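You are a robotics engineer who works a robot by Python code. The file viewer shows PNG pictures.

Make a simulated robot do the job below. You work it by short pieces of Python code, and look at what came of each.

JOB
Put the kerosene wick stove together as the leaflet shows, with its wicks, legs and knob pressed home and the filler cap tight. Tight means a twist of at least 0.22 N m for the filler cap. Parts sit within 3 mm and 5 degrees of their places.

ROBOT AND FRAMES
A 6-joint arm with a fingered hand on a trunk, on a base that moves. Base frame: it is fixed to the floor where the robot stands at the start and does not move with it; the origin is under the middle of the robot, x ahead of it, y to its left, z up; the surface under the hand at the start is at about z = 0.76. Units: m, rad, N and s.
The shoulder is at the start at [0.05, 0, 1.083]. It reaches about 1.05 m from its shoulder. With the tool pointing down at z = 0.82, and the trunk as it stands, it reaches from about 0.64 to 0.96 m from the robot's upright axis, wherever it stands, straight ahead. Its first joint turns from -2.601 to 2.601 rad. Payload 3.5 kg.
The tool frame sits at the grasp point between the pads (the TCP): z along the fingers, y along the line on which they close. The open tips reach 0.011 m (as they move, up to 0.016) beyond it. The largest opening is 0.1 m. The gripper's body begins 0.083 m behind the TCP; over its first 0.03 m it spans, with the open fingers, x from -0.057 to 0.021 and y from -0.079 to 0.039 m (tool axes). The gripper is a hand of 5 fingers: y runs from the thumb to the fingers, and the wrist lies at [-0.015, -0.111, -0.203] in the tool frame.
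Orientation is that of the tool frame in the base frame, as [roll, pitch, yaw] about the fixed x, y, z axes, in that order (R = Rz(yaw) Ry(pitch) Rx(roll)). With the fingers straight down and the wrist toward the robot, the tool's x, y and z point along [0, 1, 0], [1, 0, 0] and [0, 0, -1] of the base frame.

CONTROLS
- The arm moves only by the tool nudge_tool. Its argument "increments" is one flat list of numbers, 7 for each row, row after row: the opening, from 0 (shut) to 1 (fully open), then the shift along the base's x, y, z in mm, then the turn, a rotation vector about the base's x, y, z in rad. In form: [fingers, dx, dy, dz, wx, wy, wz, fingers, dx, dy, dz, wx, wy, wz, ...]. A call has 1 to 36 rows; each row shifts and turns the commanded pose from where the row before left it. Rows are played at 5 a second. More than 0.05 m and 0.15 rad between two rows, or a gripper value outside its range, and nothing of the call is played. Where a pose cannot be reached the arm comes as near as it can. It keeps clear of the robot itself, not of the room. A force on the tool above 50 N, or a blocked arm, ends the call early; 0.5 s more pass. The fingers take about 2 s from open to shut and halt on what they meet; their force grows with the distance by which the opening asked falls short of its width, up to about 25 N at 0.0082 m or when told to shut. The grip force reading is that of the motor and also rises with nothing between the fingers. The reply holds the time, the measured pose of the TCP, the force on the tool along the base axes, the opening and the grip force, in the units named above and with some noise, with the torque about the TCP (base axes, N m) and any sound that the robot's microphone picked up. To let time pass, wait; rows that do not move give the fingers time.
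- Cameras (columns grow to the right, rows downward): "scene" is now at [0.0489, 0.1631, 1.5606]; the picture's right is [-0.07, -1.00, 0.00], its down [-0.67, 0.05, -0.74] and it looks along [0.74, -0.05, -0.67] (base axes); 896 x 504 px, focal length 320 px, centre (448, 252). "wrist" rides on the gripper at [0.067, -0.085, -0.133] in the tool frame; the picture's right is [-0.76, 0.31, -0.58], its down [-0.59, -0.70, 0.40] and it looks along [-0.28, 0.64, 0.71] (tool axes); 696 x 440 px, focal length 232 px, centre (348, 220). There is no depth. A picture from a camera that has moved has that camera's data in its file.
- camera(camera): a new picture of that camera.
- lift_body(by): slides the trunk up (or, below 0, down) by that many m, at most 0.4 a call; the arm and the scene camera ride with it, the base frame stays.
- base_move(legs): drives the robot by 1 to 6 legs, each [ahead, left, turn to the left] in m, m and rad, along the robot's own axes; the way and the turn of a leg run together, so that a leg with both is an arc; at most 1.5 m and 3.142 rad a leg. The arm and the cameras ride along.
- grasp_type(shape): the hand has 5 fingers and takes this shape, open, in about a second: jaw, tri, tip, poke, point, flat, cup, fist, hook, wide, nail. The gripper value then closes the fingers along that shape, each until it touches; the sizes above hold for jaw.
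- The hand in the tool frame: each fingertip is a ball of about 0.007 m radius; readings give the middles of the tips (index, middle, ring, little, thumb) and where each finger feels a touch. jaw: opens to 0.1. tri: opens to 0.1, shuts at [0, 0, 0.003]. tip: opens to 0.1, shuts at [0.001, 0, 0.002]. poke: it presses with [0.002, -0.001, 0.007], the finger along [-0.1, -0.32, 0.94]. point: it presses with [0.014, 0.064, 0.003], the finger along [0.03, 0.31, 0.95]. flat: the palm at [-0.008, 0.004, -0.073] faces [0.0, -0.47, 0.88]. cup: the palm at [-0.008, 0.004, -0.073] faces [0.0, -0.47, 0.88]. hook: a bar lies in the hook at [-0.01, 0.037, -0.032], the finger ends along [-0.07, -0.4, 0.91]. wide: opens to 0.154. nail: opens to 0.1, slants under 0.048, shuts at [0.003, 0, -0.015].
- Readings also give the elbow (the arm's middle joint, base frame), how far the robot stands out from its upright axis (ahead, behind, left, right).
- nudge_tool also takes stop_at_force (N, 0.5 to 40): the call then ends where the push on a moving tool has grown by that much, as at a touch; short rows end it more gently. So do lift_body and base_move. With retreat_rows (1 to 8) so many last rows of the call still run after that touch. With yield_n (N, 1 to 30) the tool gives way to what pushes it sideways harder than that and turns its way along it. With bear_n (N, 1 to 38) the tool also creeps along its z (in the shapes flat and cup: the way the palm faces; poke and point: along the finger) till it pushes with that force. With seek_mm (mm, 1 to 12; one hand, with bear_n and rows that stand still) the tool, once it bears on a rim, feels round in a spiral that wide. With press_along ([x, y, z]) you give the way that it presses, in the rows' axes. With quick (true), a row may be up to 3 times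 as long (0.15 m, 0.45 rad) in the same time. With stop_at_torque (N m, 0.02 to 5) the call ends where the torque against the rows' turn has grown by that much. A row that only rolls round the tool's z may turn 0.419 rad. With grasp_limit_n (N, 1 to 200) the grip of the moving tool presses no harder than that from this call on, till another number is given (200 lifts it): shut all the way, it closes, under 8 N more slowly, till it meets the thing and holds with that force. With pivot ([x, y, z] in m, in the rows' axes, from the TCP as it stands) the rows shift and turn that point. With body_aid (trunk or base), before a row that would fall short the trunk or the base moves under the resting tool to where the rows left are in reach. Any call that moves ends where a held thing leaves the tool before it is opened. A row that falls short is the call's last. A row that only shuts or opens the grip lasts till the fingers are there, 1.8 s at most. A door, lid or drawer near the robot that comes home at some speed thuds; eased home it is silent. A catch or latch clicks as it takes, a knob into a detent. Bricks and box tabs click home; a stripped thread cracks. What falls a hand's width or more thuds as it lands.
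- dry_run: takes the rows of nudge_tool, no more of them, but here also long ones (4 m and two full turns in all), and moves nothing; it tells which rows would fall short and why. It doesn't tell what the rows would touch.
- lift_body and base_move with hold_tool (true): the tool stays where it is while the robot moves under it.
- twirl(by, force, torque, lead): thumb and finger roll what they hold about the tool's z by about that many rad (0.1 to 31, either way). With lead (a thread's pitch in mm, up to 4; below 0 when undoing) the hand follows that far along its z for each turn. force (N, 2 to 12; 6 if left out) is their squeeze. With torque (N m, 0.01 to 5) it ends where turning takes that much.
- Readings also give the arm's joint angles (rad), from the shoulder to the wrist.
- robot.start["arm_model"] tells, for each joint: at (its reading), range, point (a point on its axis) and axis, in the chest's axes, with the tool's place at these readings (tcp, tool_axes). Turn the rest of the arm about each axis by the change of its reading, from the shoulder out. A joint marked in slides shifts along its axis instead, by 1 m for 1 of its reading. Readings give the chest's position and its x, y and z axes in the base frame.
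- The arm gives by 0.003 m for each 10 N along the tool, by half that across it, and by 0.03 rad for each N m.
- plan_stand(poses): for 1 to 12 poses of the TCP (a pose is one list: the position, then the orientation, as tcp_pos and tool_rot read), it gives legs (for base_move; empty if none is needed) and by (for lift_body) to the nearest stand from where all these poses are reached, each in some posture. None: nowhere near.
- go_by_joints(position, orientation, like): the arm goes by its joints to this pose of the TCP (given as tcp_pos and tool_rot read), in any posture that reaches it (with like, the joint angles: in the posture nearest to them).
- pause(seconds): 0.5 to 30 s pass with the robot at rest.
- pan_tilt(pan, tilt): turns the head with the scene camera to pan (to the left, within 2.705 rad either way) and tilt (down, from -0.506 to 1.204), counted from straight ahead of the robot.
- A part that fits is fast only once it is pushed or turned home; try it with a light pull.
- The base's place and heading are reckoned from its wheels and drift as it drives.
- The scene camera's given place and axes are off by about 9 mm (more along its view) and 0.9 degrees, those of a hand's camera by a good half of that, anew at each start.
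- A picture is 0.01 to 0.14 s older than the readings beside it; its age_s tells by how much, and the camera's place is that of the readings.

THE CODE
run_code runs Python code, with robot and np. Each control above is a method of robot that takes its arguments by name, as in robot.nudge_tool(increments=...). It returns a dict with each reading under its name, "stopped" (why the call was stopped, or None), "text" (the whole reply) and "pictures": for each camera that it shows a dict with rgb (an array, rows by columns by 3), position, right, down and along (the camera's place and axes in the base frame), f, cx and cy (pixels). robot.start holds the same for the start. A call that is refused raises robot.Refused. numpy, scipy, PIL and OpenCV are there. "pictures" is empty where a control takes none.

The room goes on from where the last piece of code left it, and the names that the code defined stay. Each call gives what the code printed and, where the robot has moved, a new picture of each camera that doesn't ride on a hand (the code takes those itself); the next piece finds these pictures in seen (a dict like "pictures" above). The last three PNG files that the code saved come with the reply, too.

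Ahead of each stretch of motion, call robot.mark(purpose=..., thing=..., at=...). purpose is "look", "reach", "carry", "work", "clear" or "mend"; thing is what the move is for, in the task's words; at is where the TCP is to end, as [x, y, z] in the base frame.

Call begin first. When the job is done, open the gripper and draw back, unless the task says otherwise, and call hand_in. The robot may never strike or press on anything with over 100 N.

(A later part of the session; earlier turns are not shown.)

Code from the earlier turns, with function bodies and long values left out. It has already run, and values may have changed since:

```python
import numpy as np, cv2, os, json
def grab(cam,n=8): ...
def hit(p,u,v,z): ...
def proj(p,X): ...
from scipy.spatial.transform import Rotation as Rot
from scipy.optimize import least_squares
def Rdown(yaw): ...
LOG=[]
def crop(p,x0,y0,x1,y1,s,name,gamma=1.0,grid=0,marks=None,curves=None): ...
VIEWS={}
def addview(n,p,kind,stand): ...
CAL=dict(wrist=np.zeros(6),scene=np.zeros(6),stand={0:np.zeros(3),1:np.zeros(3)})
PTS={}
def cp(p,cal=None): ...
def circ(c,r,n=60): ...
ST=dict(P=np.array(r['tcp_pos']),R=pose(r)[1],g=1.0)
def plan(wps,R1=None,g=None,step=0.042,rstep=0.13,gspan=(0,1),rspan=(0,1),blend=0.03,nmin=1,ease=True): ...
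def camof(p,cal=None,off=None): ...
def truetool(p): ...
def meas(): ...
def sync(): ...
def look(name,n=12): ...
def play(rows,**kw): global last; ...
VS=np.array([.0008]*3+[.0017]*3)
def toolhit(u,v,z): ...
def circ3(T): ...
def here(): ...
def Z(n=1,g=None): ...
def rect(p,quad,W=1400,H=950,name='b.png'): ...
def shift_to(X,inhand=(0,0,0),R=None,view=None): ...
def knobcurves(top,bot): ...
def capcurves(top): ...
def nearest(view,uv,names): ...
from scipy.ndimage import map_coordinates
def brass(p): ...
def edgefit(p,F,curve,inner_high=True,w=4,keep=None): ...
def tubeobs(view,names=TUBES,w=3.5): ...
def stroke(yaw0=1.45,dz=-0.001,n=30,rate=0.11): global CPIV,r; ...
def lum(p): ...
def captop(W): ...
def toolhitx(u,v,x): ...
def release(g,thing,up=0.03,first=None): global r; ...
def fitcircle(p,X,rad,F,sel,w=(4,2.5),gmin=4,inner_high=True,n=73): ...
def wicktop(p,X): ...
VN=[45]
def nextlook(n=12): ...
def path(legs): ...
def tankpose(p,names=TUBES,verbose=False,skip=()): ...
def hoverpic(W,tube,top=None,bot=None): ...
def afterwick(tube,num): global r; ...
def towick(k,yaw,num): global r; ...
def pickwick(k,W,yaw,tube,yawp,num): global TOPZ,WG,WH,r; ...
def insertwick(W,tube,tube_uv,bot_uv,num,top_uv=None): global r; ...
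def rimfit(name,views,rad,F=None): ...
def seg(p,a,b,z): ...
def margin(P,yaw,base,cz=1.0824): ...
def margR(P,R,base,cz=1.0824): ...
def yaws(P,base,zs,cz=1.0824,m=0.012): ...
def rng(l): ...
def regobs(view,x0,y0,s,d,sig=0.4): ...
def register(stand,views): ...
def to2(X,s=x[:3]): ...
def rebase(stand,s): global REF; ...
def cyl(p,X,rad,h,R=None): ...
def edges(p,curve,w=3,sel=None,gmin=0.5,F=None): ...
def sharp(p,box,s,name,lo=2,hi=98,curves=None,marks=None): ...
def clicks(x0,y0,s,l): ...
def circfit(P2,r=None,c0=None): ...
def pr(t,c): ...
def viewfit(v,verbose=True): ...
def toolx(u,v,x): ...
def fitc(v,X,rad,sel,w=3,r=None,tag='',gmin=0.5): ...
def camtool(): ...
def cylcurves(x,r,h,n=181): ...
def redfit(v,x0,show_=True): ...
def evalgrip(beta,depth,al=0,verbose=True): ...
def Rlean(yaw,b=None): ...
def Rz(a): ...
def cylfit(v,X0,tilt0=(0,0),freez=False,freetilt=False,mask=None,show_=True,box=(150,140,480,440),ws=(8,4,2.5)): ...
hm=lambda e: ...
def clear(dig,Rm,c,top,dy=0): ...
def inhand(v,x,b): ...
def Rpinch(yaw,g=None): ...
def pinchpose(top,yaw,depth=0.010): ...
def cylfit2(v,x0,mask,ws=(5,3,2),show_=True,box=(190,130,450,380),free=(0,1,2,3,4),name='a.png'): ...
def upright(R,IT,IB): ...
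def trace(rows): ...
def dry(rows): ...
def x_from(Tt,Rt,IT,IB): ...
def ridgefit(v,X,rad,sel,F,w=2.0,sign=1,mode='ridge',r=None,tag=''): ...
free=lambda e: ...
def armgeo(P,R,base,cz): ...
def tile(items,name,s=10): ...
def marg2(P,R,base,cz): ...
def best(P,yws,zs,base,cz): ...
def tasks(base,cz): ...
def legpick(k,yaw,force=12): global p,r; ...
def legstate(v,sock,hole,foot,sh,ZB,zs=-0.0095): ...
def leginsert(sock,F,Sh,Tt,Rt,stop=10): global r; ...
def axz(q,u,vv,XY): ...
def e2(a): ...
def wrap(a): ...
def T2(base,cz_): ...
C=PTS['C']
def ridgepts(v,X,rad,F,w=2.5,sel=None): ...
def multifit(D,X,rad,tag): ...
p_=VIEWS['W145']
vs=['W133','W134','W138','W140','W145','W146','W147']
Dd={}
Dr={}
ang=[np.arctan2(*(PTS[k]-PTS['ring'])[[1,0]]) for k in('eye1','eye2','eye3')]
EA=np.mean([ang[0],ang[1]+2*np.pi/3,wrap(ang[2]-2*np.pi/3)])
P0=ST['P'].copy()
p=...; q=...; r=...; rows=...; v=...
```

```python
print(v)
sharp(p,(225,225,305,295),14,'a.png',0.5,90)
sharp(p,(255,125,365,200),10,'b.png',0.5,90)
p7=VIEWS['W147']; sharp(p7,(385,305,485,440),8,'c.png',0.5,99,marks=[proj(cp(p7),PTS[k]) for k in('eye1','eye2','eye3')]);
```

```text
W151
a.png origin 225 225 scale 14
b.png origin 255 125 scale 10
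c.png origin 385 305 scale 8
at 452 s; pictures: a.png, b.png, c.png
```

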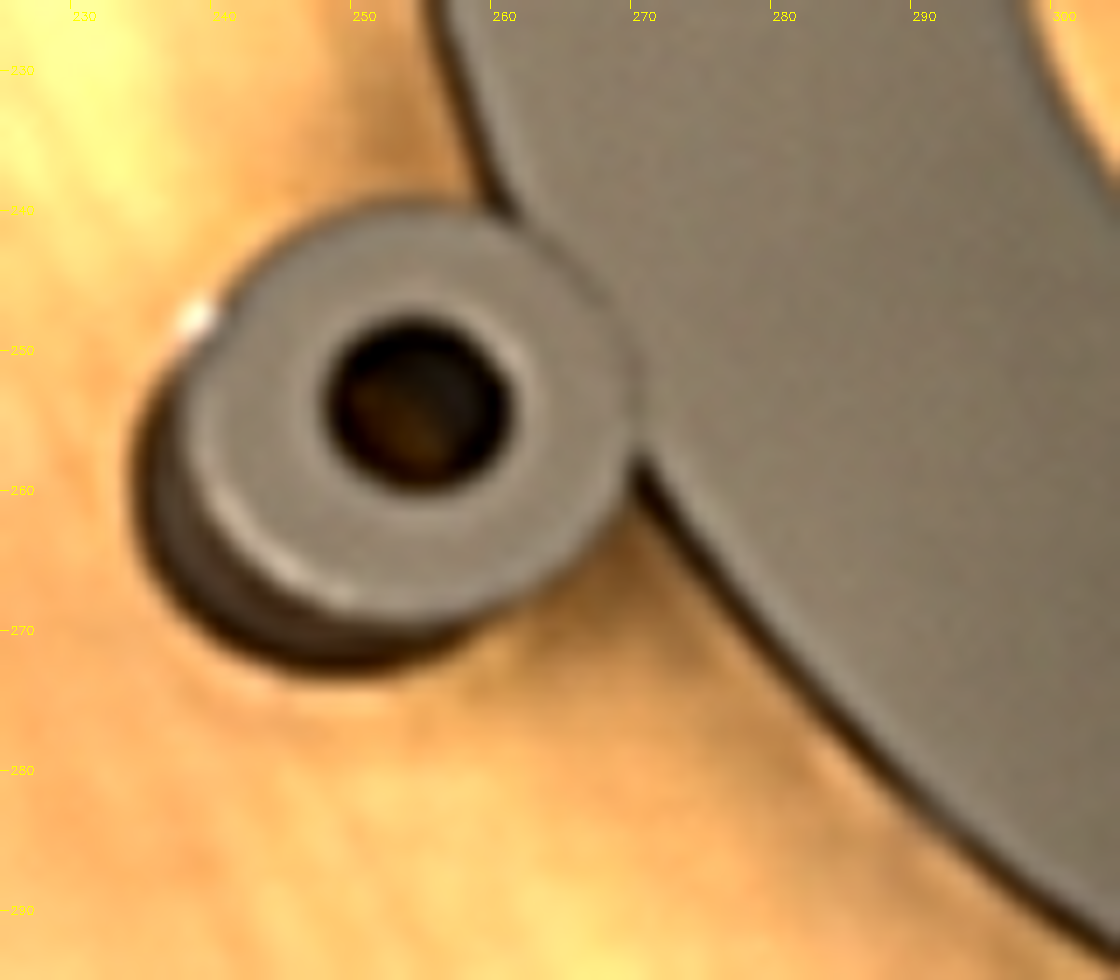

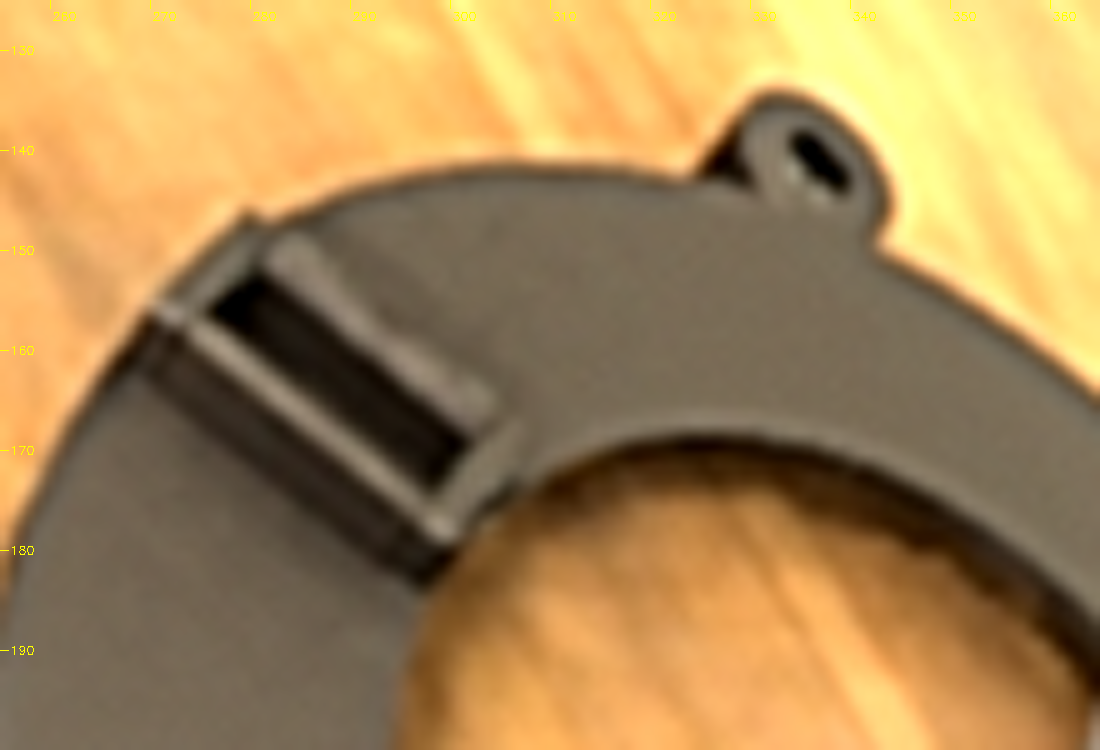

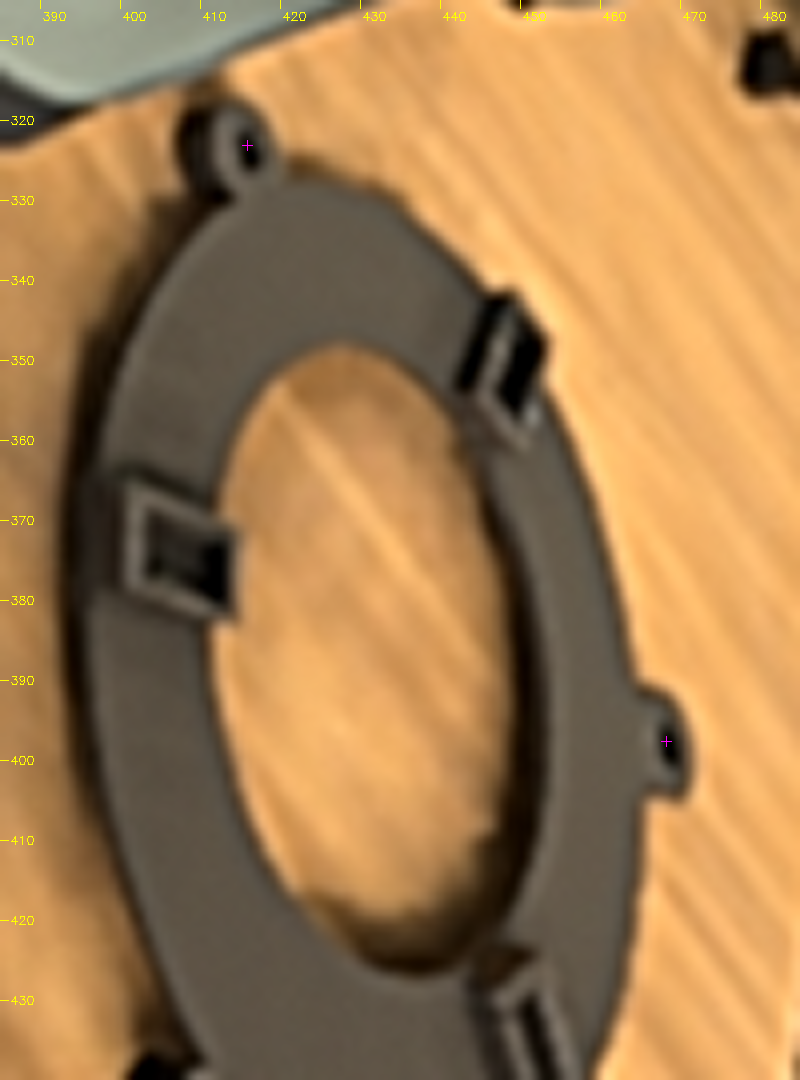

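```python
for l in LOG:
    if l.get('grasp_force',0)>4 and abs(l['tcp_pos'][2]-0.95)<0.15 and not l.get('stopped') and l['clock']>230:
        print(round(l['clock']),np.round(l['tcp_pos'],3),l['ft_force'],l.get('mean force'),l['wrist_torque'],l['finger_gap'],l['grasp_force'])
```

```text
236 [0.576 0.582 0.813] [0.0, 1.1, -0.4] [0.13, 0.1, 0.02] [0.04, -0.01, -0.02] 0.0009 5.0
237 [0.576 0.582 0.813] [-0.2, 0.0, -0.1] [-0.03, 0.01, -0.29] [0.0, 0.0, -0.01] 0.0056 5.9
240 [0.513 0.173 0.914] [0.0, 0.0, 0.3] None [0.02, 0.02, -0.02] 0.0 8.2
241 [0.51  0.173 0.908] [0.0, 0.4, 0.3] None [0.02, -0.01, 0.0] 0.0038 8.6
244 [0.511 0.174 0.876] [0.1, -1.3, 6.6] None [-0.03, 0.0, -0.01] 0.0017 8.2
255 [ 0.811 -0.075  0.832] [0.2, 0.6, 0.4] [-0.1, -0.08, 0.18] [-0.02, 0.0, 0.0] 0.0468 8.3
258 [0.549 0.154 0.965] [-0.2, 0.3, -0.7] None [0.01, -0.02, 0.0] 0.0472 7.7
273 [0.548 0.16  0.954] [-0.1, -0.7, -0.8] None [0.01, -0.01, 0.01] 0.0114 8.1
284 [ 0.88  -0.226  0.838] [-1.5, -1.6, 5.1] [-0.23, -0.57, 2.69] [0.19, 0.23, 0.1] 0.1028 12.1
286 [ 0.882 -0.226  0.864] [0.1, -0.9, -1.1] None [0.01, -0.05, -0.01] 0.104 12.1
291 [0.552 0.157 0.948] [-0.3, -0.5, -1.4] None [-0.02, -0.06, -0.01] 0.1039 13.2
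301 [0.784 0.089 0.852] [1.2, -0.7, 5.2] [1.02, -0.87, 4.38] [0.1, 0.2, 0.04] 0.1449 4.6
303 [0.786 0.089 0.854] [1.3, -1.5, 1.6] [1.04, -0.92, 2.2] [0.11, 0.08, 0.04] 0.1425 5.1
331 [0.789 0.089 0.862] [-0.1, 0.2, -0.7] [-0.13, -0.04, 0.19] [0.03, 0.04, 0.02] 0.1036 5.0
356 [0.785 0.09  0.853] [1.9, -1.8, 5.4] [1.34, -0.45, 4.08] [0.07, 0.12, 0.01] 0.1365 5.3
366 [0.792 0.097 0.849] [-0.2, 2.0, 1.1] [0.2, 0.44, 0.9] [-0.06, -0.08, 0.02] 0.111 10.1
380 [ 0.713 -0.017  0.861] [-0.4, 0.4, -0.9] [0.02, 0.24, 0.03] [-0.14, 0.08, -0.03] 0.0001 24.1
381 [ 0.713 -0.016  0.88 ] [-0.3, -0.5, -2.2] [-0.15, -0.26, -2.05] [-0.1, 0.09, 0.02] 0.0001 24.9
385 [0.532 0.09  1.049] [-0.7, 0.2, -1.8] None [-0.1, 0.01, -0.04] 0.0001 25.2
387 [0.528 0.088 0.937] [0.0, -0.7, -1.0] None [-0.11, 0.05, 0.0] 0.0001 25.7
390 [0.529 0.087 0.919] [0.5, -0.5, -1.0] [0.72, 0.48, 0.91] [0.01, 0.03, 0.06] 0.0071 10.6
398 [0.628 0.464 0.882] [-0.5, 0.6, 0.1] [0.05, 0.17, -0.05] [0.01, -0.03, 0.0] 0.0096 8.5
402 [0.642 0.15  0.961] [-0.4, -0.5, -0.3] None [0.06, 0.02, 0.01] 0.0054 12.2
403 [0.644 0.146 0.956] [-0.1, 0.0, -0.2] None [-0.02, 0.02, 0.0] 0.0063 12.3
405 [0.644 0.148 0.929] [-0.9, -0.9, 6.2] None [-0.02, 0.02, 0.05] 0.0072 12.5
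417 [0.631 0.526 0.882] [-0.9, -0.5, -0.1] [-0.06, 0.2, 0.29] [0.03, -0.02, -0.02] 0.0035 8.8
420 [0.503 0.249 0.966] [0.3, 0.2, -1.2] None [0.0, 0.03, 0.0] 0.0028 11.9
422 [0.497 0.244 0.955] [0.3, 0.6, -0.3] None [0.0, 0.03, 0.01] 0.0028 11.6
435 [0.633 0.584 0.879] [0.8, -0.4, 0.8] [0.06, -0.2, 0.0] [0.0, -0.01, 0.0] 0.0062 9.6
438 [0.547 0.278 1.086] [-0.2, 0.1, -1.8] None [-0.01, 0.02, 0.04] 0.0057 11.8
440 [0.488 0.076 1.086] [-0.1, 0.0, -1.1] None [-0.01, 0.0, 0.0] 0.004 10.4
442 [0.489 0.071 0.961] [-0.2, -0.5, -0.5] None [-0.03, 0.0, 0.01] 0.0041 8.1
443 [0.486 0.073 0.953] [0.7, 0.4, 0.0] None [-0.01, 0.01, 0.03] 0.0042 8.7
446 [0.487 0.072 0.928] [0.1, -0.5, 6.8] None [-0.01, 0.0, 0.0] 0.0067 11.8
at 452 s; pictures: none, as the robot has not moved
```

```python
ps=grab('scene',16); addview('SJ',ps,'scene',3); qs=cp(ps)
sharp(ps,(435,255,545,355),9,'a.png',0.5,99.5,marks=[proj(qs,PTS[k]) for k in ('eye1','eye2','eye3','p3')])
obs={'W151':{'eye3':(225+419/14,225+404/14),'eye1':(255+562/10,125+164/10)},
     'W147':{'eye1':(385+246/8,305+150/8),'eye2':(385+668/8,305+747/8)},
     'W146':{'eye1':(335+311/8,300+241/8),'eye2':(335+662/8,300+737/8),'eye3':(335+197/8,300+1043/8)}}
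def eyes(x): return {k:np.r_[x[0]+x[4]*np.cos(x[3]+a),x[1]+x[4]*np.sin(x[3]+a),x[2]] for k,a in(('eye1',0),('eye2',-2*np.pi/3),('eye3',2*np.pi/3))}
def f(x):
    E_=eyes(x); out=[]
    for j,(v_,d) in enumerate(obs.items()):
        p_=VIEWS[v_]; o,R=camof(p_,CAL,(p_.get('off') if p_.get('off') is not None else np.zeros(6))+x[5+6*j:11+6*j])
        for k,uv in d.items(): c=(E_[k]-o)@R; out+=list((c[:2]/c[2]*p_['f']+[p_['cx'],p_['cy']]-uv)/0.3)
    return np.r_[out,(x[5:].reshape(-1,6)/VS).ravel(),(x[4]-0.1)/0.0003]
s=least_squares(f,np.r_[PTS['ring'],EA,0.1,np.zeros(18)],x_scale=1e-3); print(s.x[:5]*1000,np.sqrt(np.diag(np.linalg.inv(s.jac.T@s.jac)))[:5]*1000,(s.x[5:]*1000).round(1),s.fun[:14].round(1))
# ring in the hover view alone
q=cp(p)
for z in (0.772,0.774,0.776,0.778):
    a,b=hit(q,*obs['W151']['eye3'],z),hit(q,*obs['W151']['eye1'],z); print(z,a.round(4),b.round(4),np.linalg.norm(a-b)*1000)
```

```text
a.png origin 435 255 scale 9
[ 618.63930481 -234.46138     761.8494572  1036.87145884   99.3241252 ] [0.80117081 0.75997207 1.02099338 2.23873892 0.24098879] [ -3.5  -5.4   7.7   2.6 -11.2 -24.9   2.2   3.3  -5.2  11.6   3.2  15.7
   1.2   2.1  -2.5   7.9   4.3  16.1] [-11.6   0.7  21.5   0.5  -3.9   8.9   0.6 -10.4  -7.    5.7  -3.1 -11.5
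   6.4   3.5]
0.772 [ 0.515  -0.2302  0.772 ] [ 0.6351 -0.1488  0.772 ] 145.0600515864035
0.774 [ 0.5142 -0.2304  0.774 ] [ 0.6329 -0.15    0.774 ] 143.3865485763422
0.776 [ 0.5134 -0.2307  0.776 ] [ 0.6307 -0.1512  0.776 ] 141.71304556628087
0.778 [ 0.5126 -0.2309  0.778 ] [ 0.6285 -0.1523  0.778 ] 140.0395425562195
at 452 s; pictures: a.png
```

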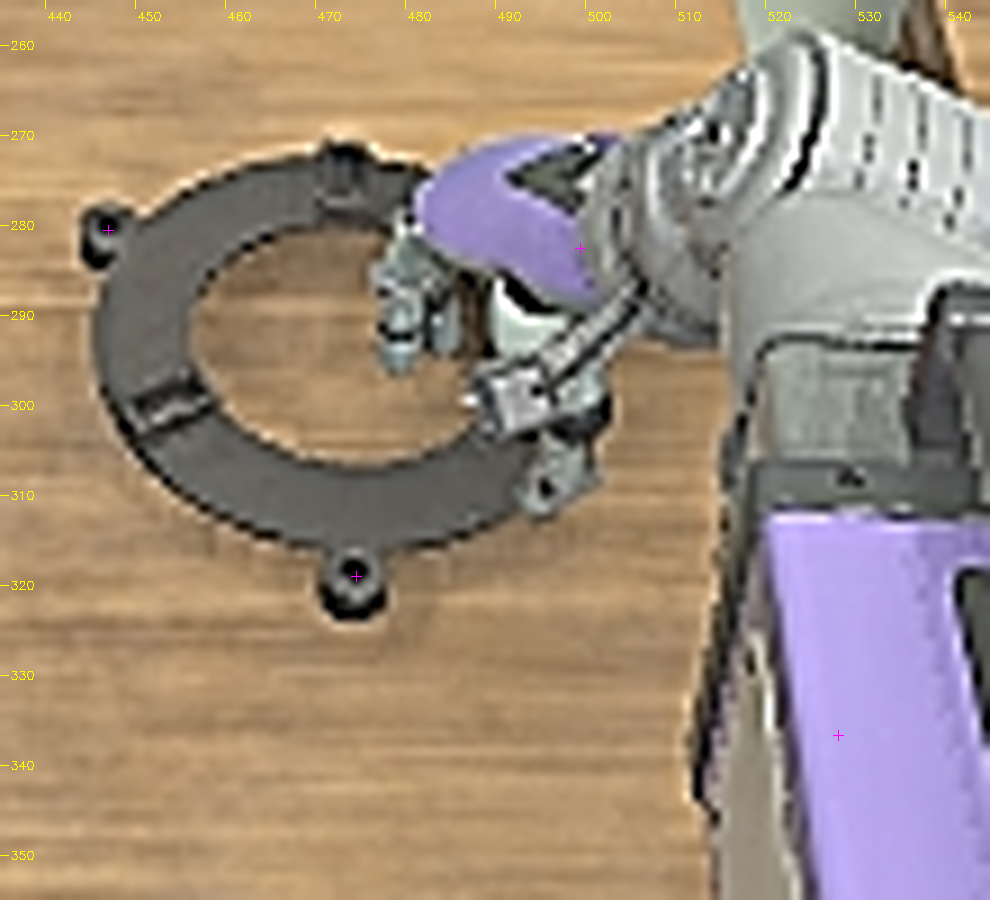

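```python
obs['W151']['eye1']=(255+818/10,125+164/10)
obs['SJ']={'eye1':(435+107/9,255+226/9),'eye3':(435+354/9,255+573/9)}
VIEWS['SJ']['off']=VIEWS['SI']['off']
s=least_squares(f,np.r_[PTS['ring'],EA,0.1,np.zeros(24)],x_scale=1e-3); print(s.x[:5]*1000,np.sqrt(np.diag(np.linalg.inv(s.jac.T@s.jac)))[:5]*1000,(s.x[5:]*1000).round(1),s.fun[:18].round(1))
for z in (0.772,0.774,0.776,0.778):
    a,b=hit(q,*obs['W151']['eye3'],z),hit(q,*obs['W151']['eye1'],z); print(z,a.round(4),b.round(4),np.linalg.norm(a-b)*1000)
RX=s.x[:5].copy(); VIEWS['W151']['off']=s.x[5:11]; q=cp(p)
c3=lambda z:np.r_[RX[:2],z]
E_=eyes(RX)
cs=[proj(q,circ(c3(RX[2]),rr)) for rr in(0.056,0.090)]+[proj(q,circ(c3(RX[2]-0.004),0.090))]+[proj(q,circ(E_[k],rr)) for k in('eye1','eye3') for rr in(0.0048,0.0115)]+[proj(q,circ(np.r_[E_['eye3'][:2],0.761],0.0115))]
sharp(p,(225,125,395,315),6,'b.png',0.5,90,curves=cs);
```

```text
[ 611.97491816 -239.26661066  774.78012232  962.35154873  100.03399081] [0.76678596 0.71208607 0.95567827 2.10515788 0.23654326] [-1.3 -0.2 -0.1  0.   0.6 -0.2  0.7  0.2  0.1  0.6 -1.2  1.4  0.4 -0.
 -0.1  0.4 -0.5  0.8  0.2  0.   0.1  0.1 -0.6  0. ] [-0.5  0.4  0.4 -0.2  0.7 -0.1 -0.4 -0.4  0.2  0.3 -0.7 -0.3  0.5 -0.1
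  0.4  0.2 -0.4 -0.3]
0.772 [ 0.515  -0.2302  0.772 ] [ 0.6742 -0.1553  0.772 ] 175.93682558791085
0.774 [ 0.5142 -0.2304  0.774 ] [ 0.6715 -0.1564  0.774 ] 173.90710890173813
0.776 [ 0.5134 -0.2307  0.776 ] [ 0.6689 -0.1575  0.776 ] 171.87739221556538
0.778 [ 0.5126 -0.2309  0.778 ] [ 0.6663 -0.1586  0.778 ] 169.84767552939257
b.png origin 225 125 scale 6
at 452 s; pictures: b.png
```

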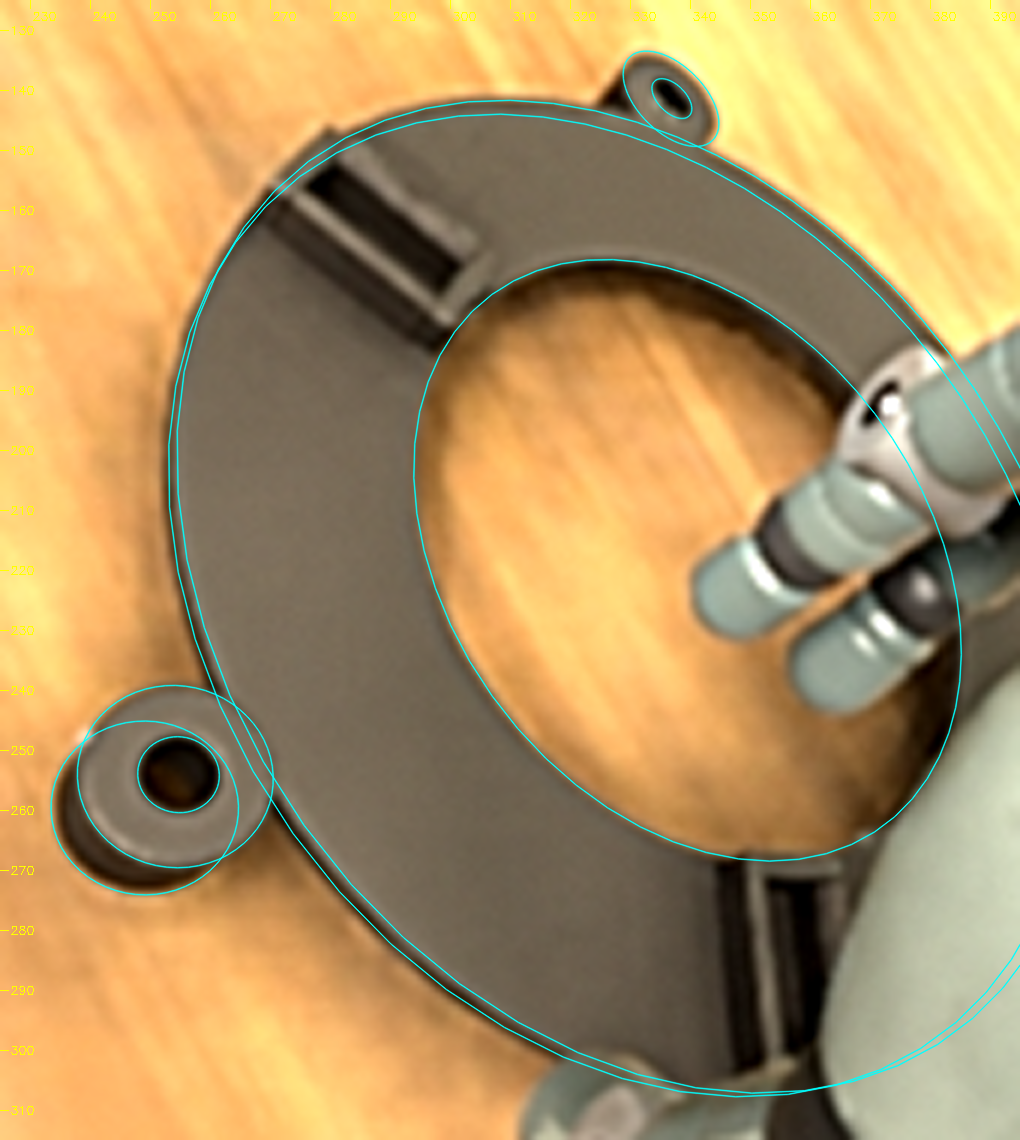

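```python
PTS['ring']=RX[:3].copy(); EA=RX[3]; PTS.update(eyes(RX))
print(r['fingertips'])
Rx=lambda a:Rot.from_euler('x',a).as_matrix()
yr=EA-np.pi/6; TH=0.105; Rg=Rdown(yr)@Rx(TH)
# middle between the tips (tool frame) at the band's middle; finger centres 2 mm under the band's lower edge
mid=np.array([0,0,0.003]); G=np.r_[(PTS['ring']-0.0726*e2(yr))[:2],0.7722]-Rg@mid
print('G',G,'finger z',(G+Rg@[0,0.024,0.003])[2],'open finger z',(G+Rg@[0,0.031,0.003])[2],'thumb z',(G+Rg@[0,-0.024,0.003])[2])
sync(); rows=plan([G+[0,0,0.02],G+[0,0,0.003]],R1=Rg,g=0.48,step=0.014,rstep=0.06,rspan=(0,0.6),gspan=(0,0.6),blend=0.01); t=dry(rows); print(t)
if 'every row' in t:
    r=play(rows); p=nextlook(); v='W%d'%VN[0]; q=cp(p); Tt,Rt=truetool(p); print((Tt-G)*1000, r['fingertips'])
    print([(Tt+Rt@np.array(r['fingertips'][i])).round(4) for i in(0,1,4)])
    sharp(p,(235,95,435,315),5,'b.png',0.5,97,curves=[proj(q,circ(PTS['ring'],rr)) for rr in(0.056,0.090)]+[proj(q,circ(PTS[k],0.0046)) for k in('eye1','eye3')])
```

```text
[[0.0088, 0.0355, 0.003], [-0.0083, 0.0348, 0.0044], [-0.0229, -0.0169, -0.041], [-0.0335, -0.0161, -0.0493], [0.0003, -0.0357, 0.0024]]
G [ 0.54653607 -0.2699743   0.77518348] finger z 0.7696846279481068 open finger z 0.7689509777663046 thumb z 0.7747153720518931
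every row is in reach
t=453.8 n=5 P [ 543.8 -268.4  778. ] yaw 0.442 err [-2.7  1.6 -0.2] [ 4. -0.  3.] F [-0.7, -0.9, 0.4] T [0.0, -0.03, -0.02] gap 0.0484 grip 0.0 
[-2.73557368  1.61052423  2.83717496] [[0.0094, 0.0321, 0.004], [-0.0083, 0.0281, 0.0029], [-0.0232, -0.0167, -0.0419], [-0.0327, -0.016, -0.0497], [0.0007, -0.0278, 0.0024]]
[array([ 0.5683, -0.2464,  0.7708]), array([ 0.5723, -0.264 ,  0.7722]), array([ 0.5183, -0.2797,  0.7785])]
b.png origin 235 95 scale 5
at 454 s; pictures: scene, b.png
```

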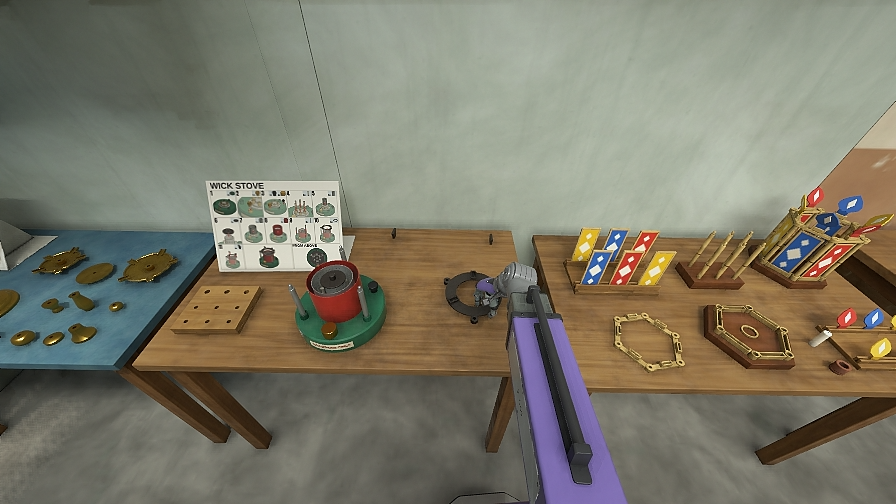

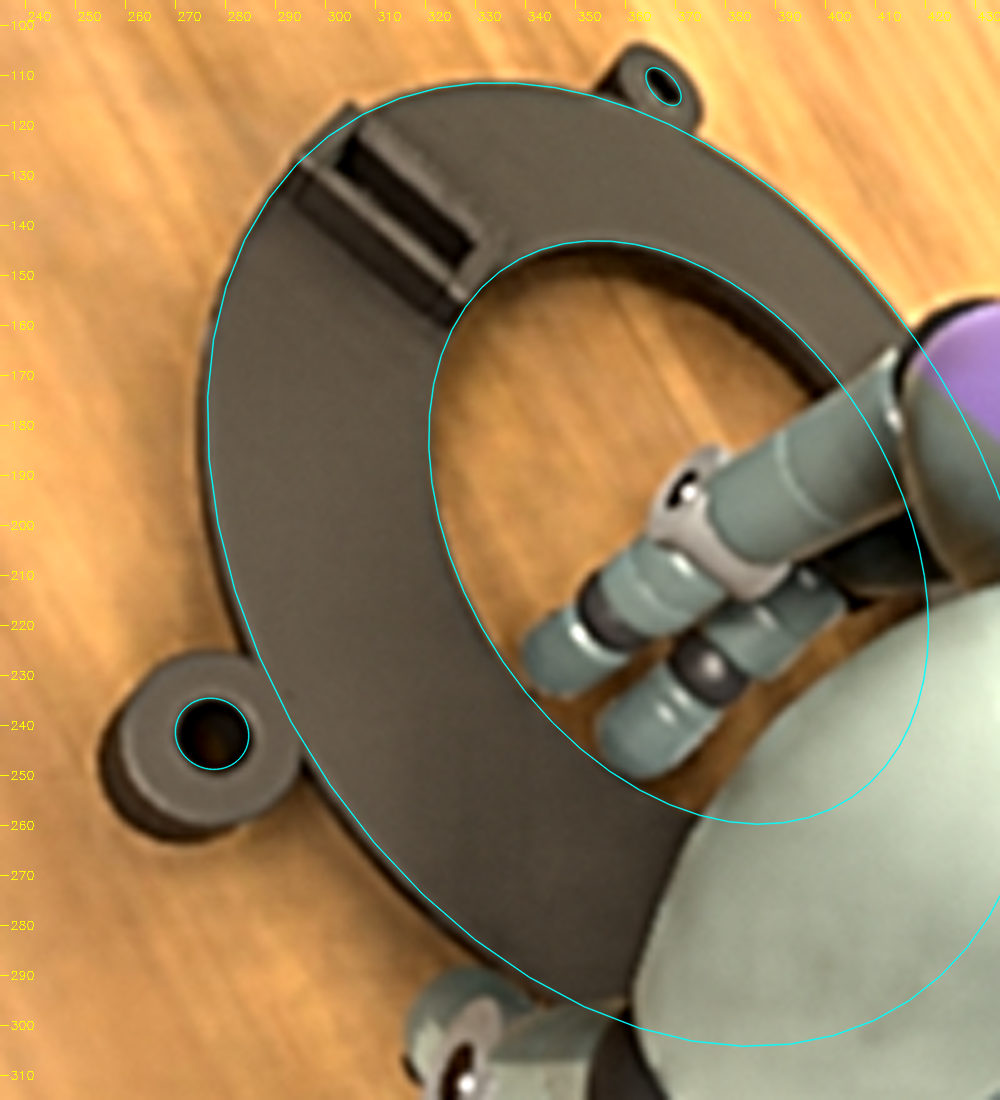

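```python
e=(G-Tt)*1000
r=play([[0.44,*e,0,0,0]]+Z(1,0.0)+Z(3,0.0),grasp_limit_n=200)
p=nextlook(); v='W%d'%VN[0]; q=cp(p); Tt,Rt=truetool(p); print((Tt-G)*1000, r['fingertips'])
print([(Tt+Rt@np.array(r['fingertips'][i])).round(4) for i in(0,1,4)]); print([(Tt+Rt@np.array(t_)).round(4) for t_ in r['touch'] if t_ is not None])
sharp(p,(235,95,435,315),5,'b.png',0.5,97,curves=[proj(q,circ(PTS['ring'],rr)) for rr in(0.056,0.090)]+[proj(q,circ(PTS[k],0.0046)) for k in('eye1','eye3')]);
```

```text
t=456.0 n=5 P [ 548.3 -270.8  778.5] yaw 0.437 err [-1.   0.8  3.2] [-2.  6. -2.] F [-0.5, 1.7, 7.9] T [-0.1, 0.32, 0.0] gap 0.0261 grip 24.9 
     mean force : [-0.09, 1.02, 4.98]
     touch : [[0.0089, 0.0153, 0.0037], [-0.0103, 0.0158, 0.0045], None, None, [0.0, -0.0175, 0.0083]]
[ 1.7747835  -0.81473433  3.32277578] [[0.0074, 0.0204, 0.0036], [-0.0082, 0.0196, 0.0035], [-0.0227, -0.0191, -0.0499], [-0.0307, -0.018, -0.0586], [0.001, -0.018, 0.002]]
[array([ 0.5632, -0.2557,  0.7727]), array([ 0.5691, -0.2701,  0.7728]), array([ 0.5315, -0.2776,  0.7785])]
[array([ 0.5579, -0.2565,  0.7731]), array([ 0.5664, -0.2737,  0.7723]), array([ 0.5317, -0.2785,  0.7722])]
b.png origin 235 95 scale 5
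at 456 s; pictures: scene, b.png
```

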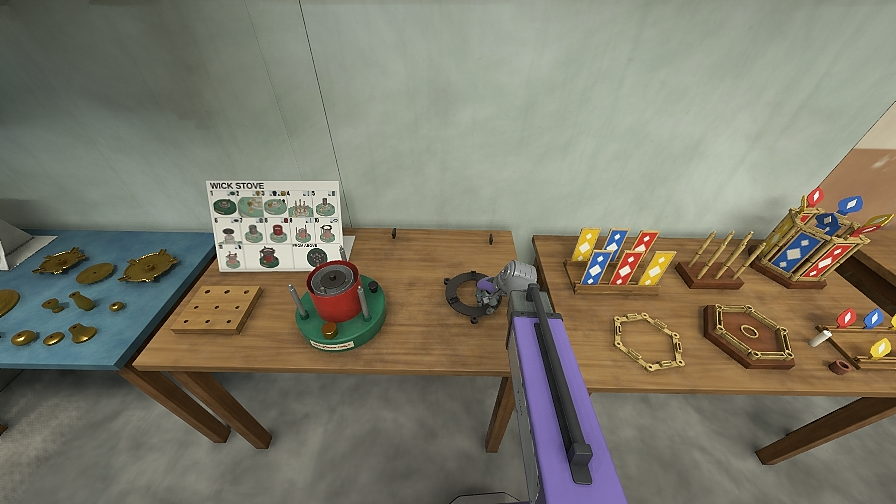

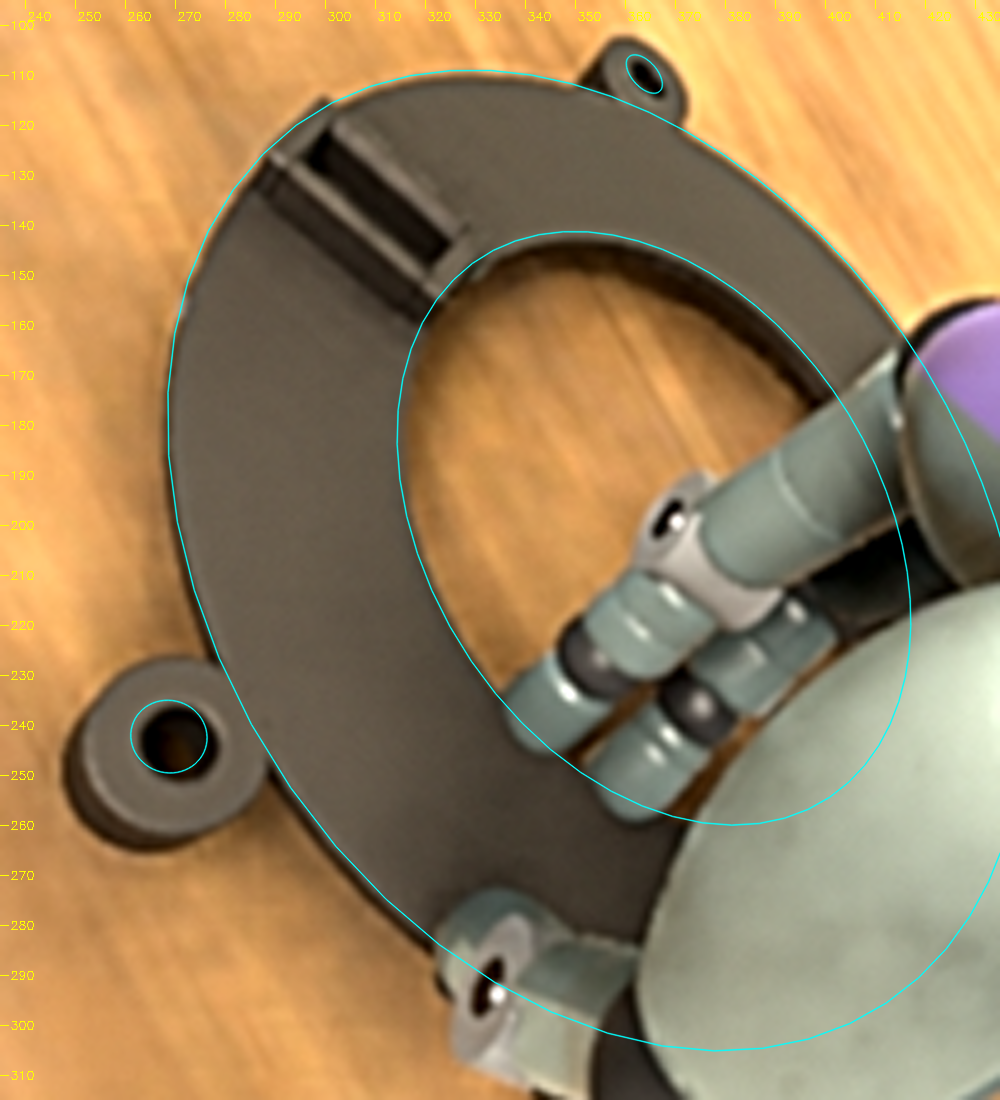

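```python
TH=0.06; Rg=Rdown(yr)@Rx(TH)
rc=PTS['ring']+np.array([0.0002,-0.0012,0])
G=np.r_[(rc-0.0726*e2(yr))[:2],0.7708]-Rg@mid
robot.mark(purpose='mend',thing='ring',at=[float(x) for x in G])
r=play(Z(1,0.47)); p=nextlook(6); Tt,Rt=truetool(p); print((Tt-G)*1000)
e=(G-Tt)*1000; w=Rot.from_matrix(Rg@Rt.T).as_rotvec()
r=play([[0.47,*(e/2),*(w/2)]]*2)
p=nextlook(); v='W%d'%VN[0]; q=cp(p); Tt,Rt=truetool(p); print((Tt-G)*1000, r['fingertips'])
print([(Tt+Rt@np.array(r['fingertips'][i])).round(4) for i in(0,1,4)])
sharp(p,(235,95,435,325),5,'b.png',0.5,97,curves=[proj(q,circ(PTS['ring'],rr)) for rr in(0.056,0.090)]+[proj(q,circ(PTS[k],0.0046)) for k in('eye1','eye3')]);
```

```text
t=458.8 n=1 P [ 548.8 -269.5  778.6] yaw 0.438 err [-0.5  2.1  3.3] [-5. 14. -1.] F [-0.2, -0.1, 0.0] T [0.01, 0.0, -0.01] gap 0.0484 grip 0.0 
     mean force : [0.11, 0.38, 0.49]
[2.18894911 1.71760337 4.81121813]
t=459.6 n=2 P [ 546.8 -272.8  772.3] yaw 0.440 err [-0.3  0.5  1.8] [  1. -12.   1.] F [1.4, 2.7, 6.2] T [0.06, -0.22, 0.07] gap 0.0493 grip 0.0 
     touch : [None, [-0.011, 0.0335, 0.0105], None, None, None]
[ 0.15564286 -1.5784729  -1.49421833] [[0.0078, 0.0297, 0.0047], [-0.0073, 0.0322, 0.0027], [-0.0224, -0.018, -0.0413], [-0.0329, -0.0163, -0.0481], [-0.0002, -0.0313, 0.0019]]
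[array([ 0.5702, -0.2532,  0.7666]), array([ 0.5789, -0.2658,  0.7686]), array([ 0.5185, -0.2863,  0.7715])]
b.png origin 235 95 scale 5
at 460 s; pictures: scene, b.png
```

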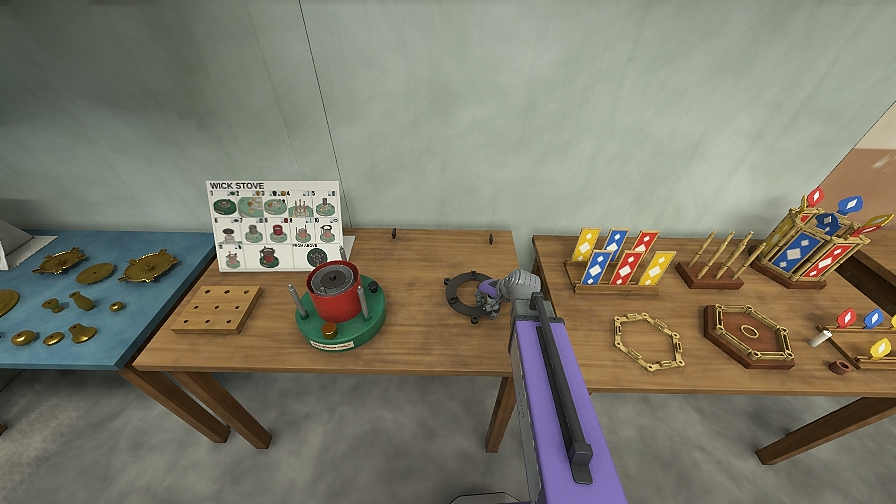

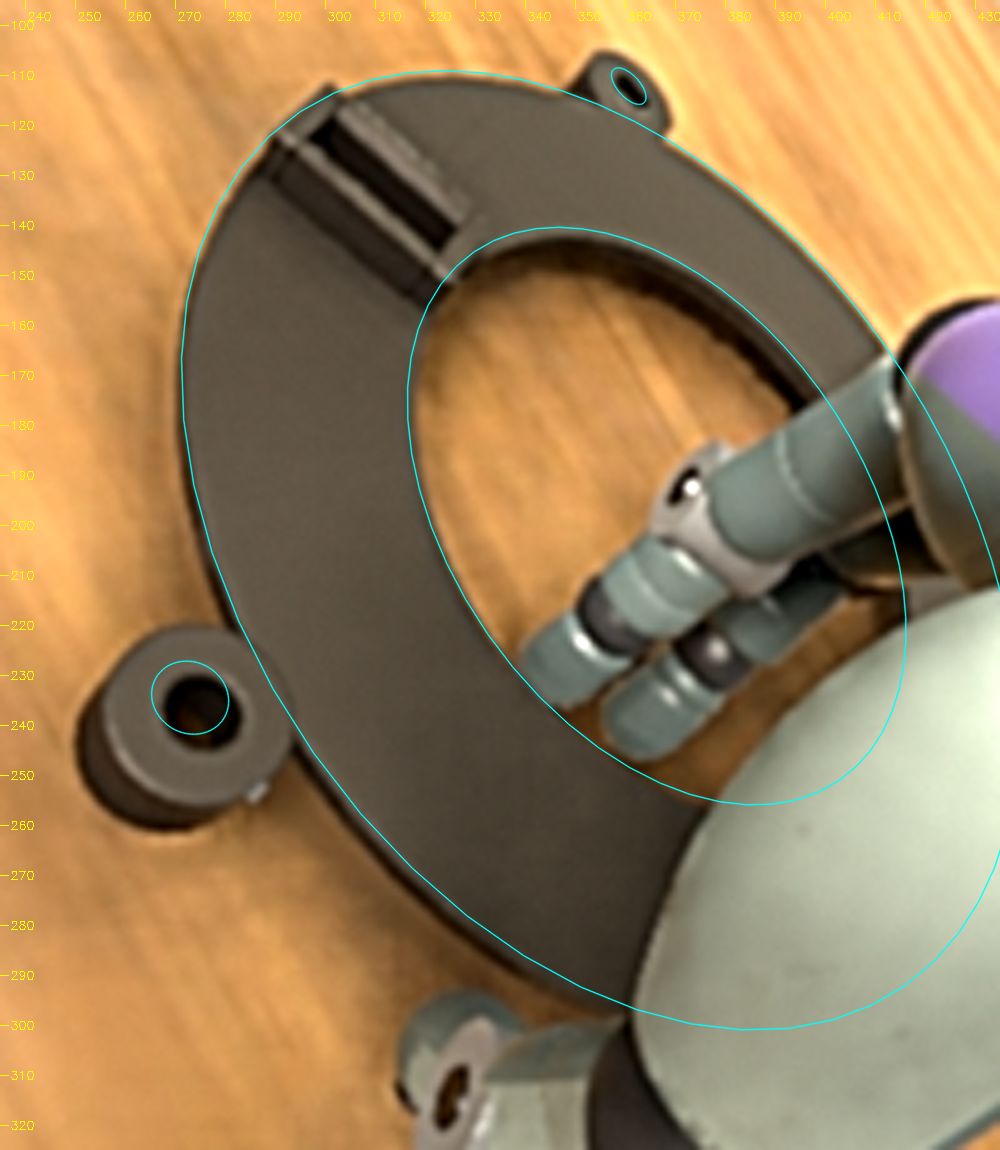

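```python
r=play([[0.43,0.3,0.3,3.0,0,0,0]])
p=nextlook(6); Tt,Rt=truetool(p); zf=(Tt+Rt@[0,0.024,0.0035])[2]; zt=(Tt+Rt@[0,-0.024,0.0025])[2]; print('finger z',zf,'thumb z',zt)
if 0.7678<zf<0.7712 and zt<0.7742:
    r=play(Z(1,0.0)+Z(3,0.0),grasp_limit_n=200)
    p=nextlook(); v='W%d'%VN[0]; q=cp(p); Tt,Rt=truetool(p); print((Tt-G)*1000, r['fingertips'])
    print([(Tt+Rt@np.array(r['fingertips'][i])).round(4) for i in(0,1,4)]); print([(Tt+Rt@np.array(t_)).round(4) for t_ in r['touch'] if t_ is not None])
    sharp(p,(235,95,435,315),5,'b.png',0.5,97,curves=[proj(q,circ(PTS['ring'],rr)) for rr in(0.056,0.090)]+[proj(q,circ(PTS[k],0.0046)) for k in('eye1','eye3')]);
```

```text
t=460.4 n=1 P [ 546.3 -272.9  771.5] yaw 0.439 err [-1.1  0.1 -2. ] [ 1. -6. -0.] F [-0.6, -0.3, -0.2] T [0.0, 0.01, 0.03] gap 0.0399 grip 0.0 
     touch : [[0.0097, 0.0225, 0.0033], [-0.0107, 0.021, 0.0019], None, None, [0.0, -0.0161, 0.001]]
finger z 0.7670655351224231 thumb z 0.7699580499343441
at 460 s; pictures: scene
```

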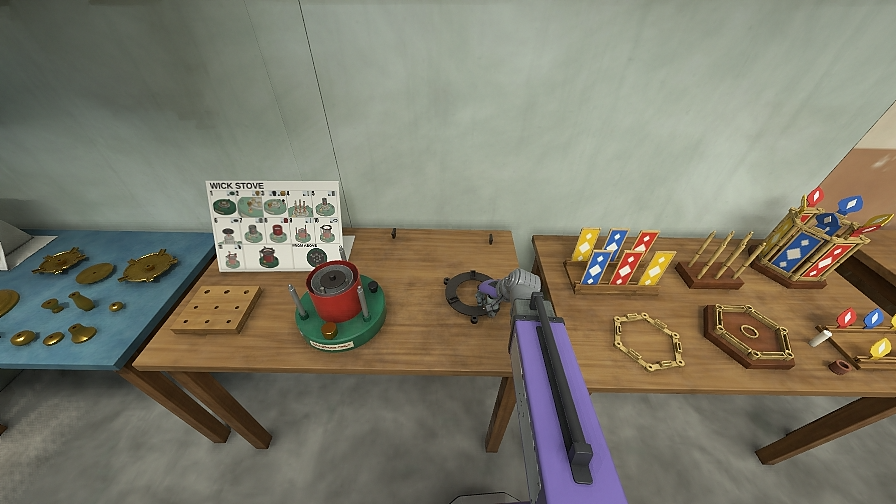

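```python
r=play(Z(1,0.0)+Z(2,0.0),grasp_limit_n=200)
p=nextlook(6); Tt,Rt=truetool(p); print(r['fingertips'])
tz=[t_[2] for t_ in r['touch'] if t_ is not None]
if len(tz)>=3 and max(tz)<0.0065 and min(tz)>-0.002 and r['finger_gap']>0.028:
    robot.mark(purpose='carry',thing='ring',at=[float(x) for x in np.r_[(C-0.073*e2(-0.59))[:2],0.953]])
    sync(); r=play([[0,0,0,4,0,0,0],[0,0,0,8,0,0,0],[0,0,0,10,0,0,0],[0,0,0,8,0,0,0]]+Z(2)); print(r['fingertips'])
p=nextlook(); v='W%d'%VN[0]; q=cp(p)
sharp(p,(235,95,435,315),5,'b.png',0.5,97);
ps=grab('scene',8); sharp(ps,(435,245,545,345),8,'a.png',0.5,99.5);
```

```text
t=461.7 n=3 P [ 546.2 -272.4  772.3] yaw 0.435 err [-1.2  0.6 -1.2] [-1. -3. -5.] F [0.5, 0.2, 0.0] T [-0.04, 0.02, -0.05] gap 0.0297 grip 24.9 
     mean force : [0.32, 0.13, -0.22]
     touch : [[0.0095, 0.0184, 0.0006], [-0.0104, 0.021, 0.0043], None, None, [-0.0014, -0.0162, 0.0022]]
[[0.009, 0.0226, 0.0042], [-0.0095, 0.0234, 0.0029], [-0.023, -0.0202, -0.0523], [-0.0319, -0.0165, -0.0619], [-0.0004, -0.0215, 0.0014]]
t=463.4 n=6 P [ 545.3 -272.8  803. ] yaw 0.434 err [-0.9 -0.4  0.7] [ 1. -7. -1.] F [0.0, -0.2, -1.6] T [0.03, -0.25, -0.18] gap 0.0122 grip 25.0 
     mean force : [0.71, -0.73, -1.98]
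     touch : [[0.0098, 0.0149, -0.0268], [-0.0134, 0.0129, -0.02], [-0.0315, 0.0184, -0.0296], None, [-0.0002, -0.0178, -0.0351]]
[[0.0091, 0.0095, 0.002], [-0.0098, 0.0032, -0.0017], [-0.0231, -0.0202, -0.0569], [-0.0323, -0.0171, -0.0629], [0.001, 0.0001, -0.0035]]
b.png origin 235 95 scale 5
a.png origin 435 245 scale 8
at 463 s; pictures: scene, b.png, a.png
```

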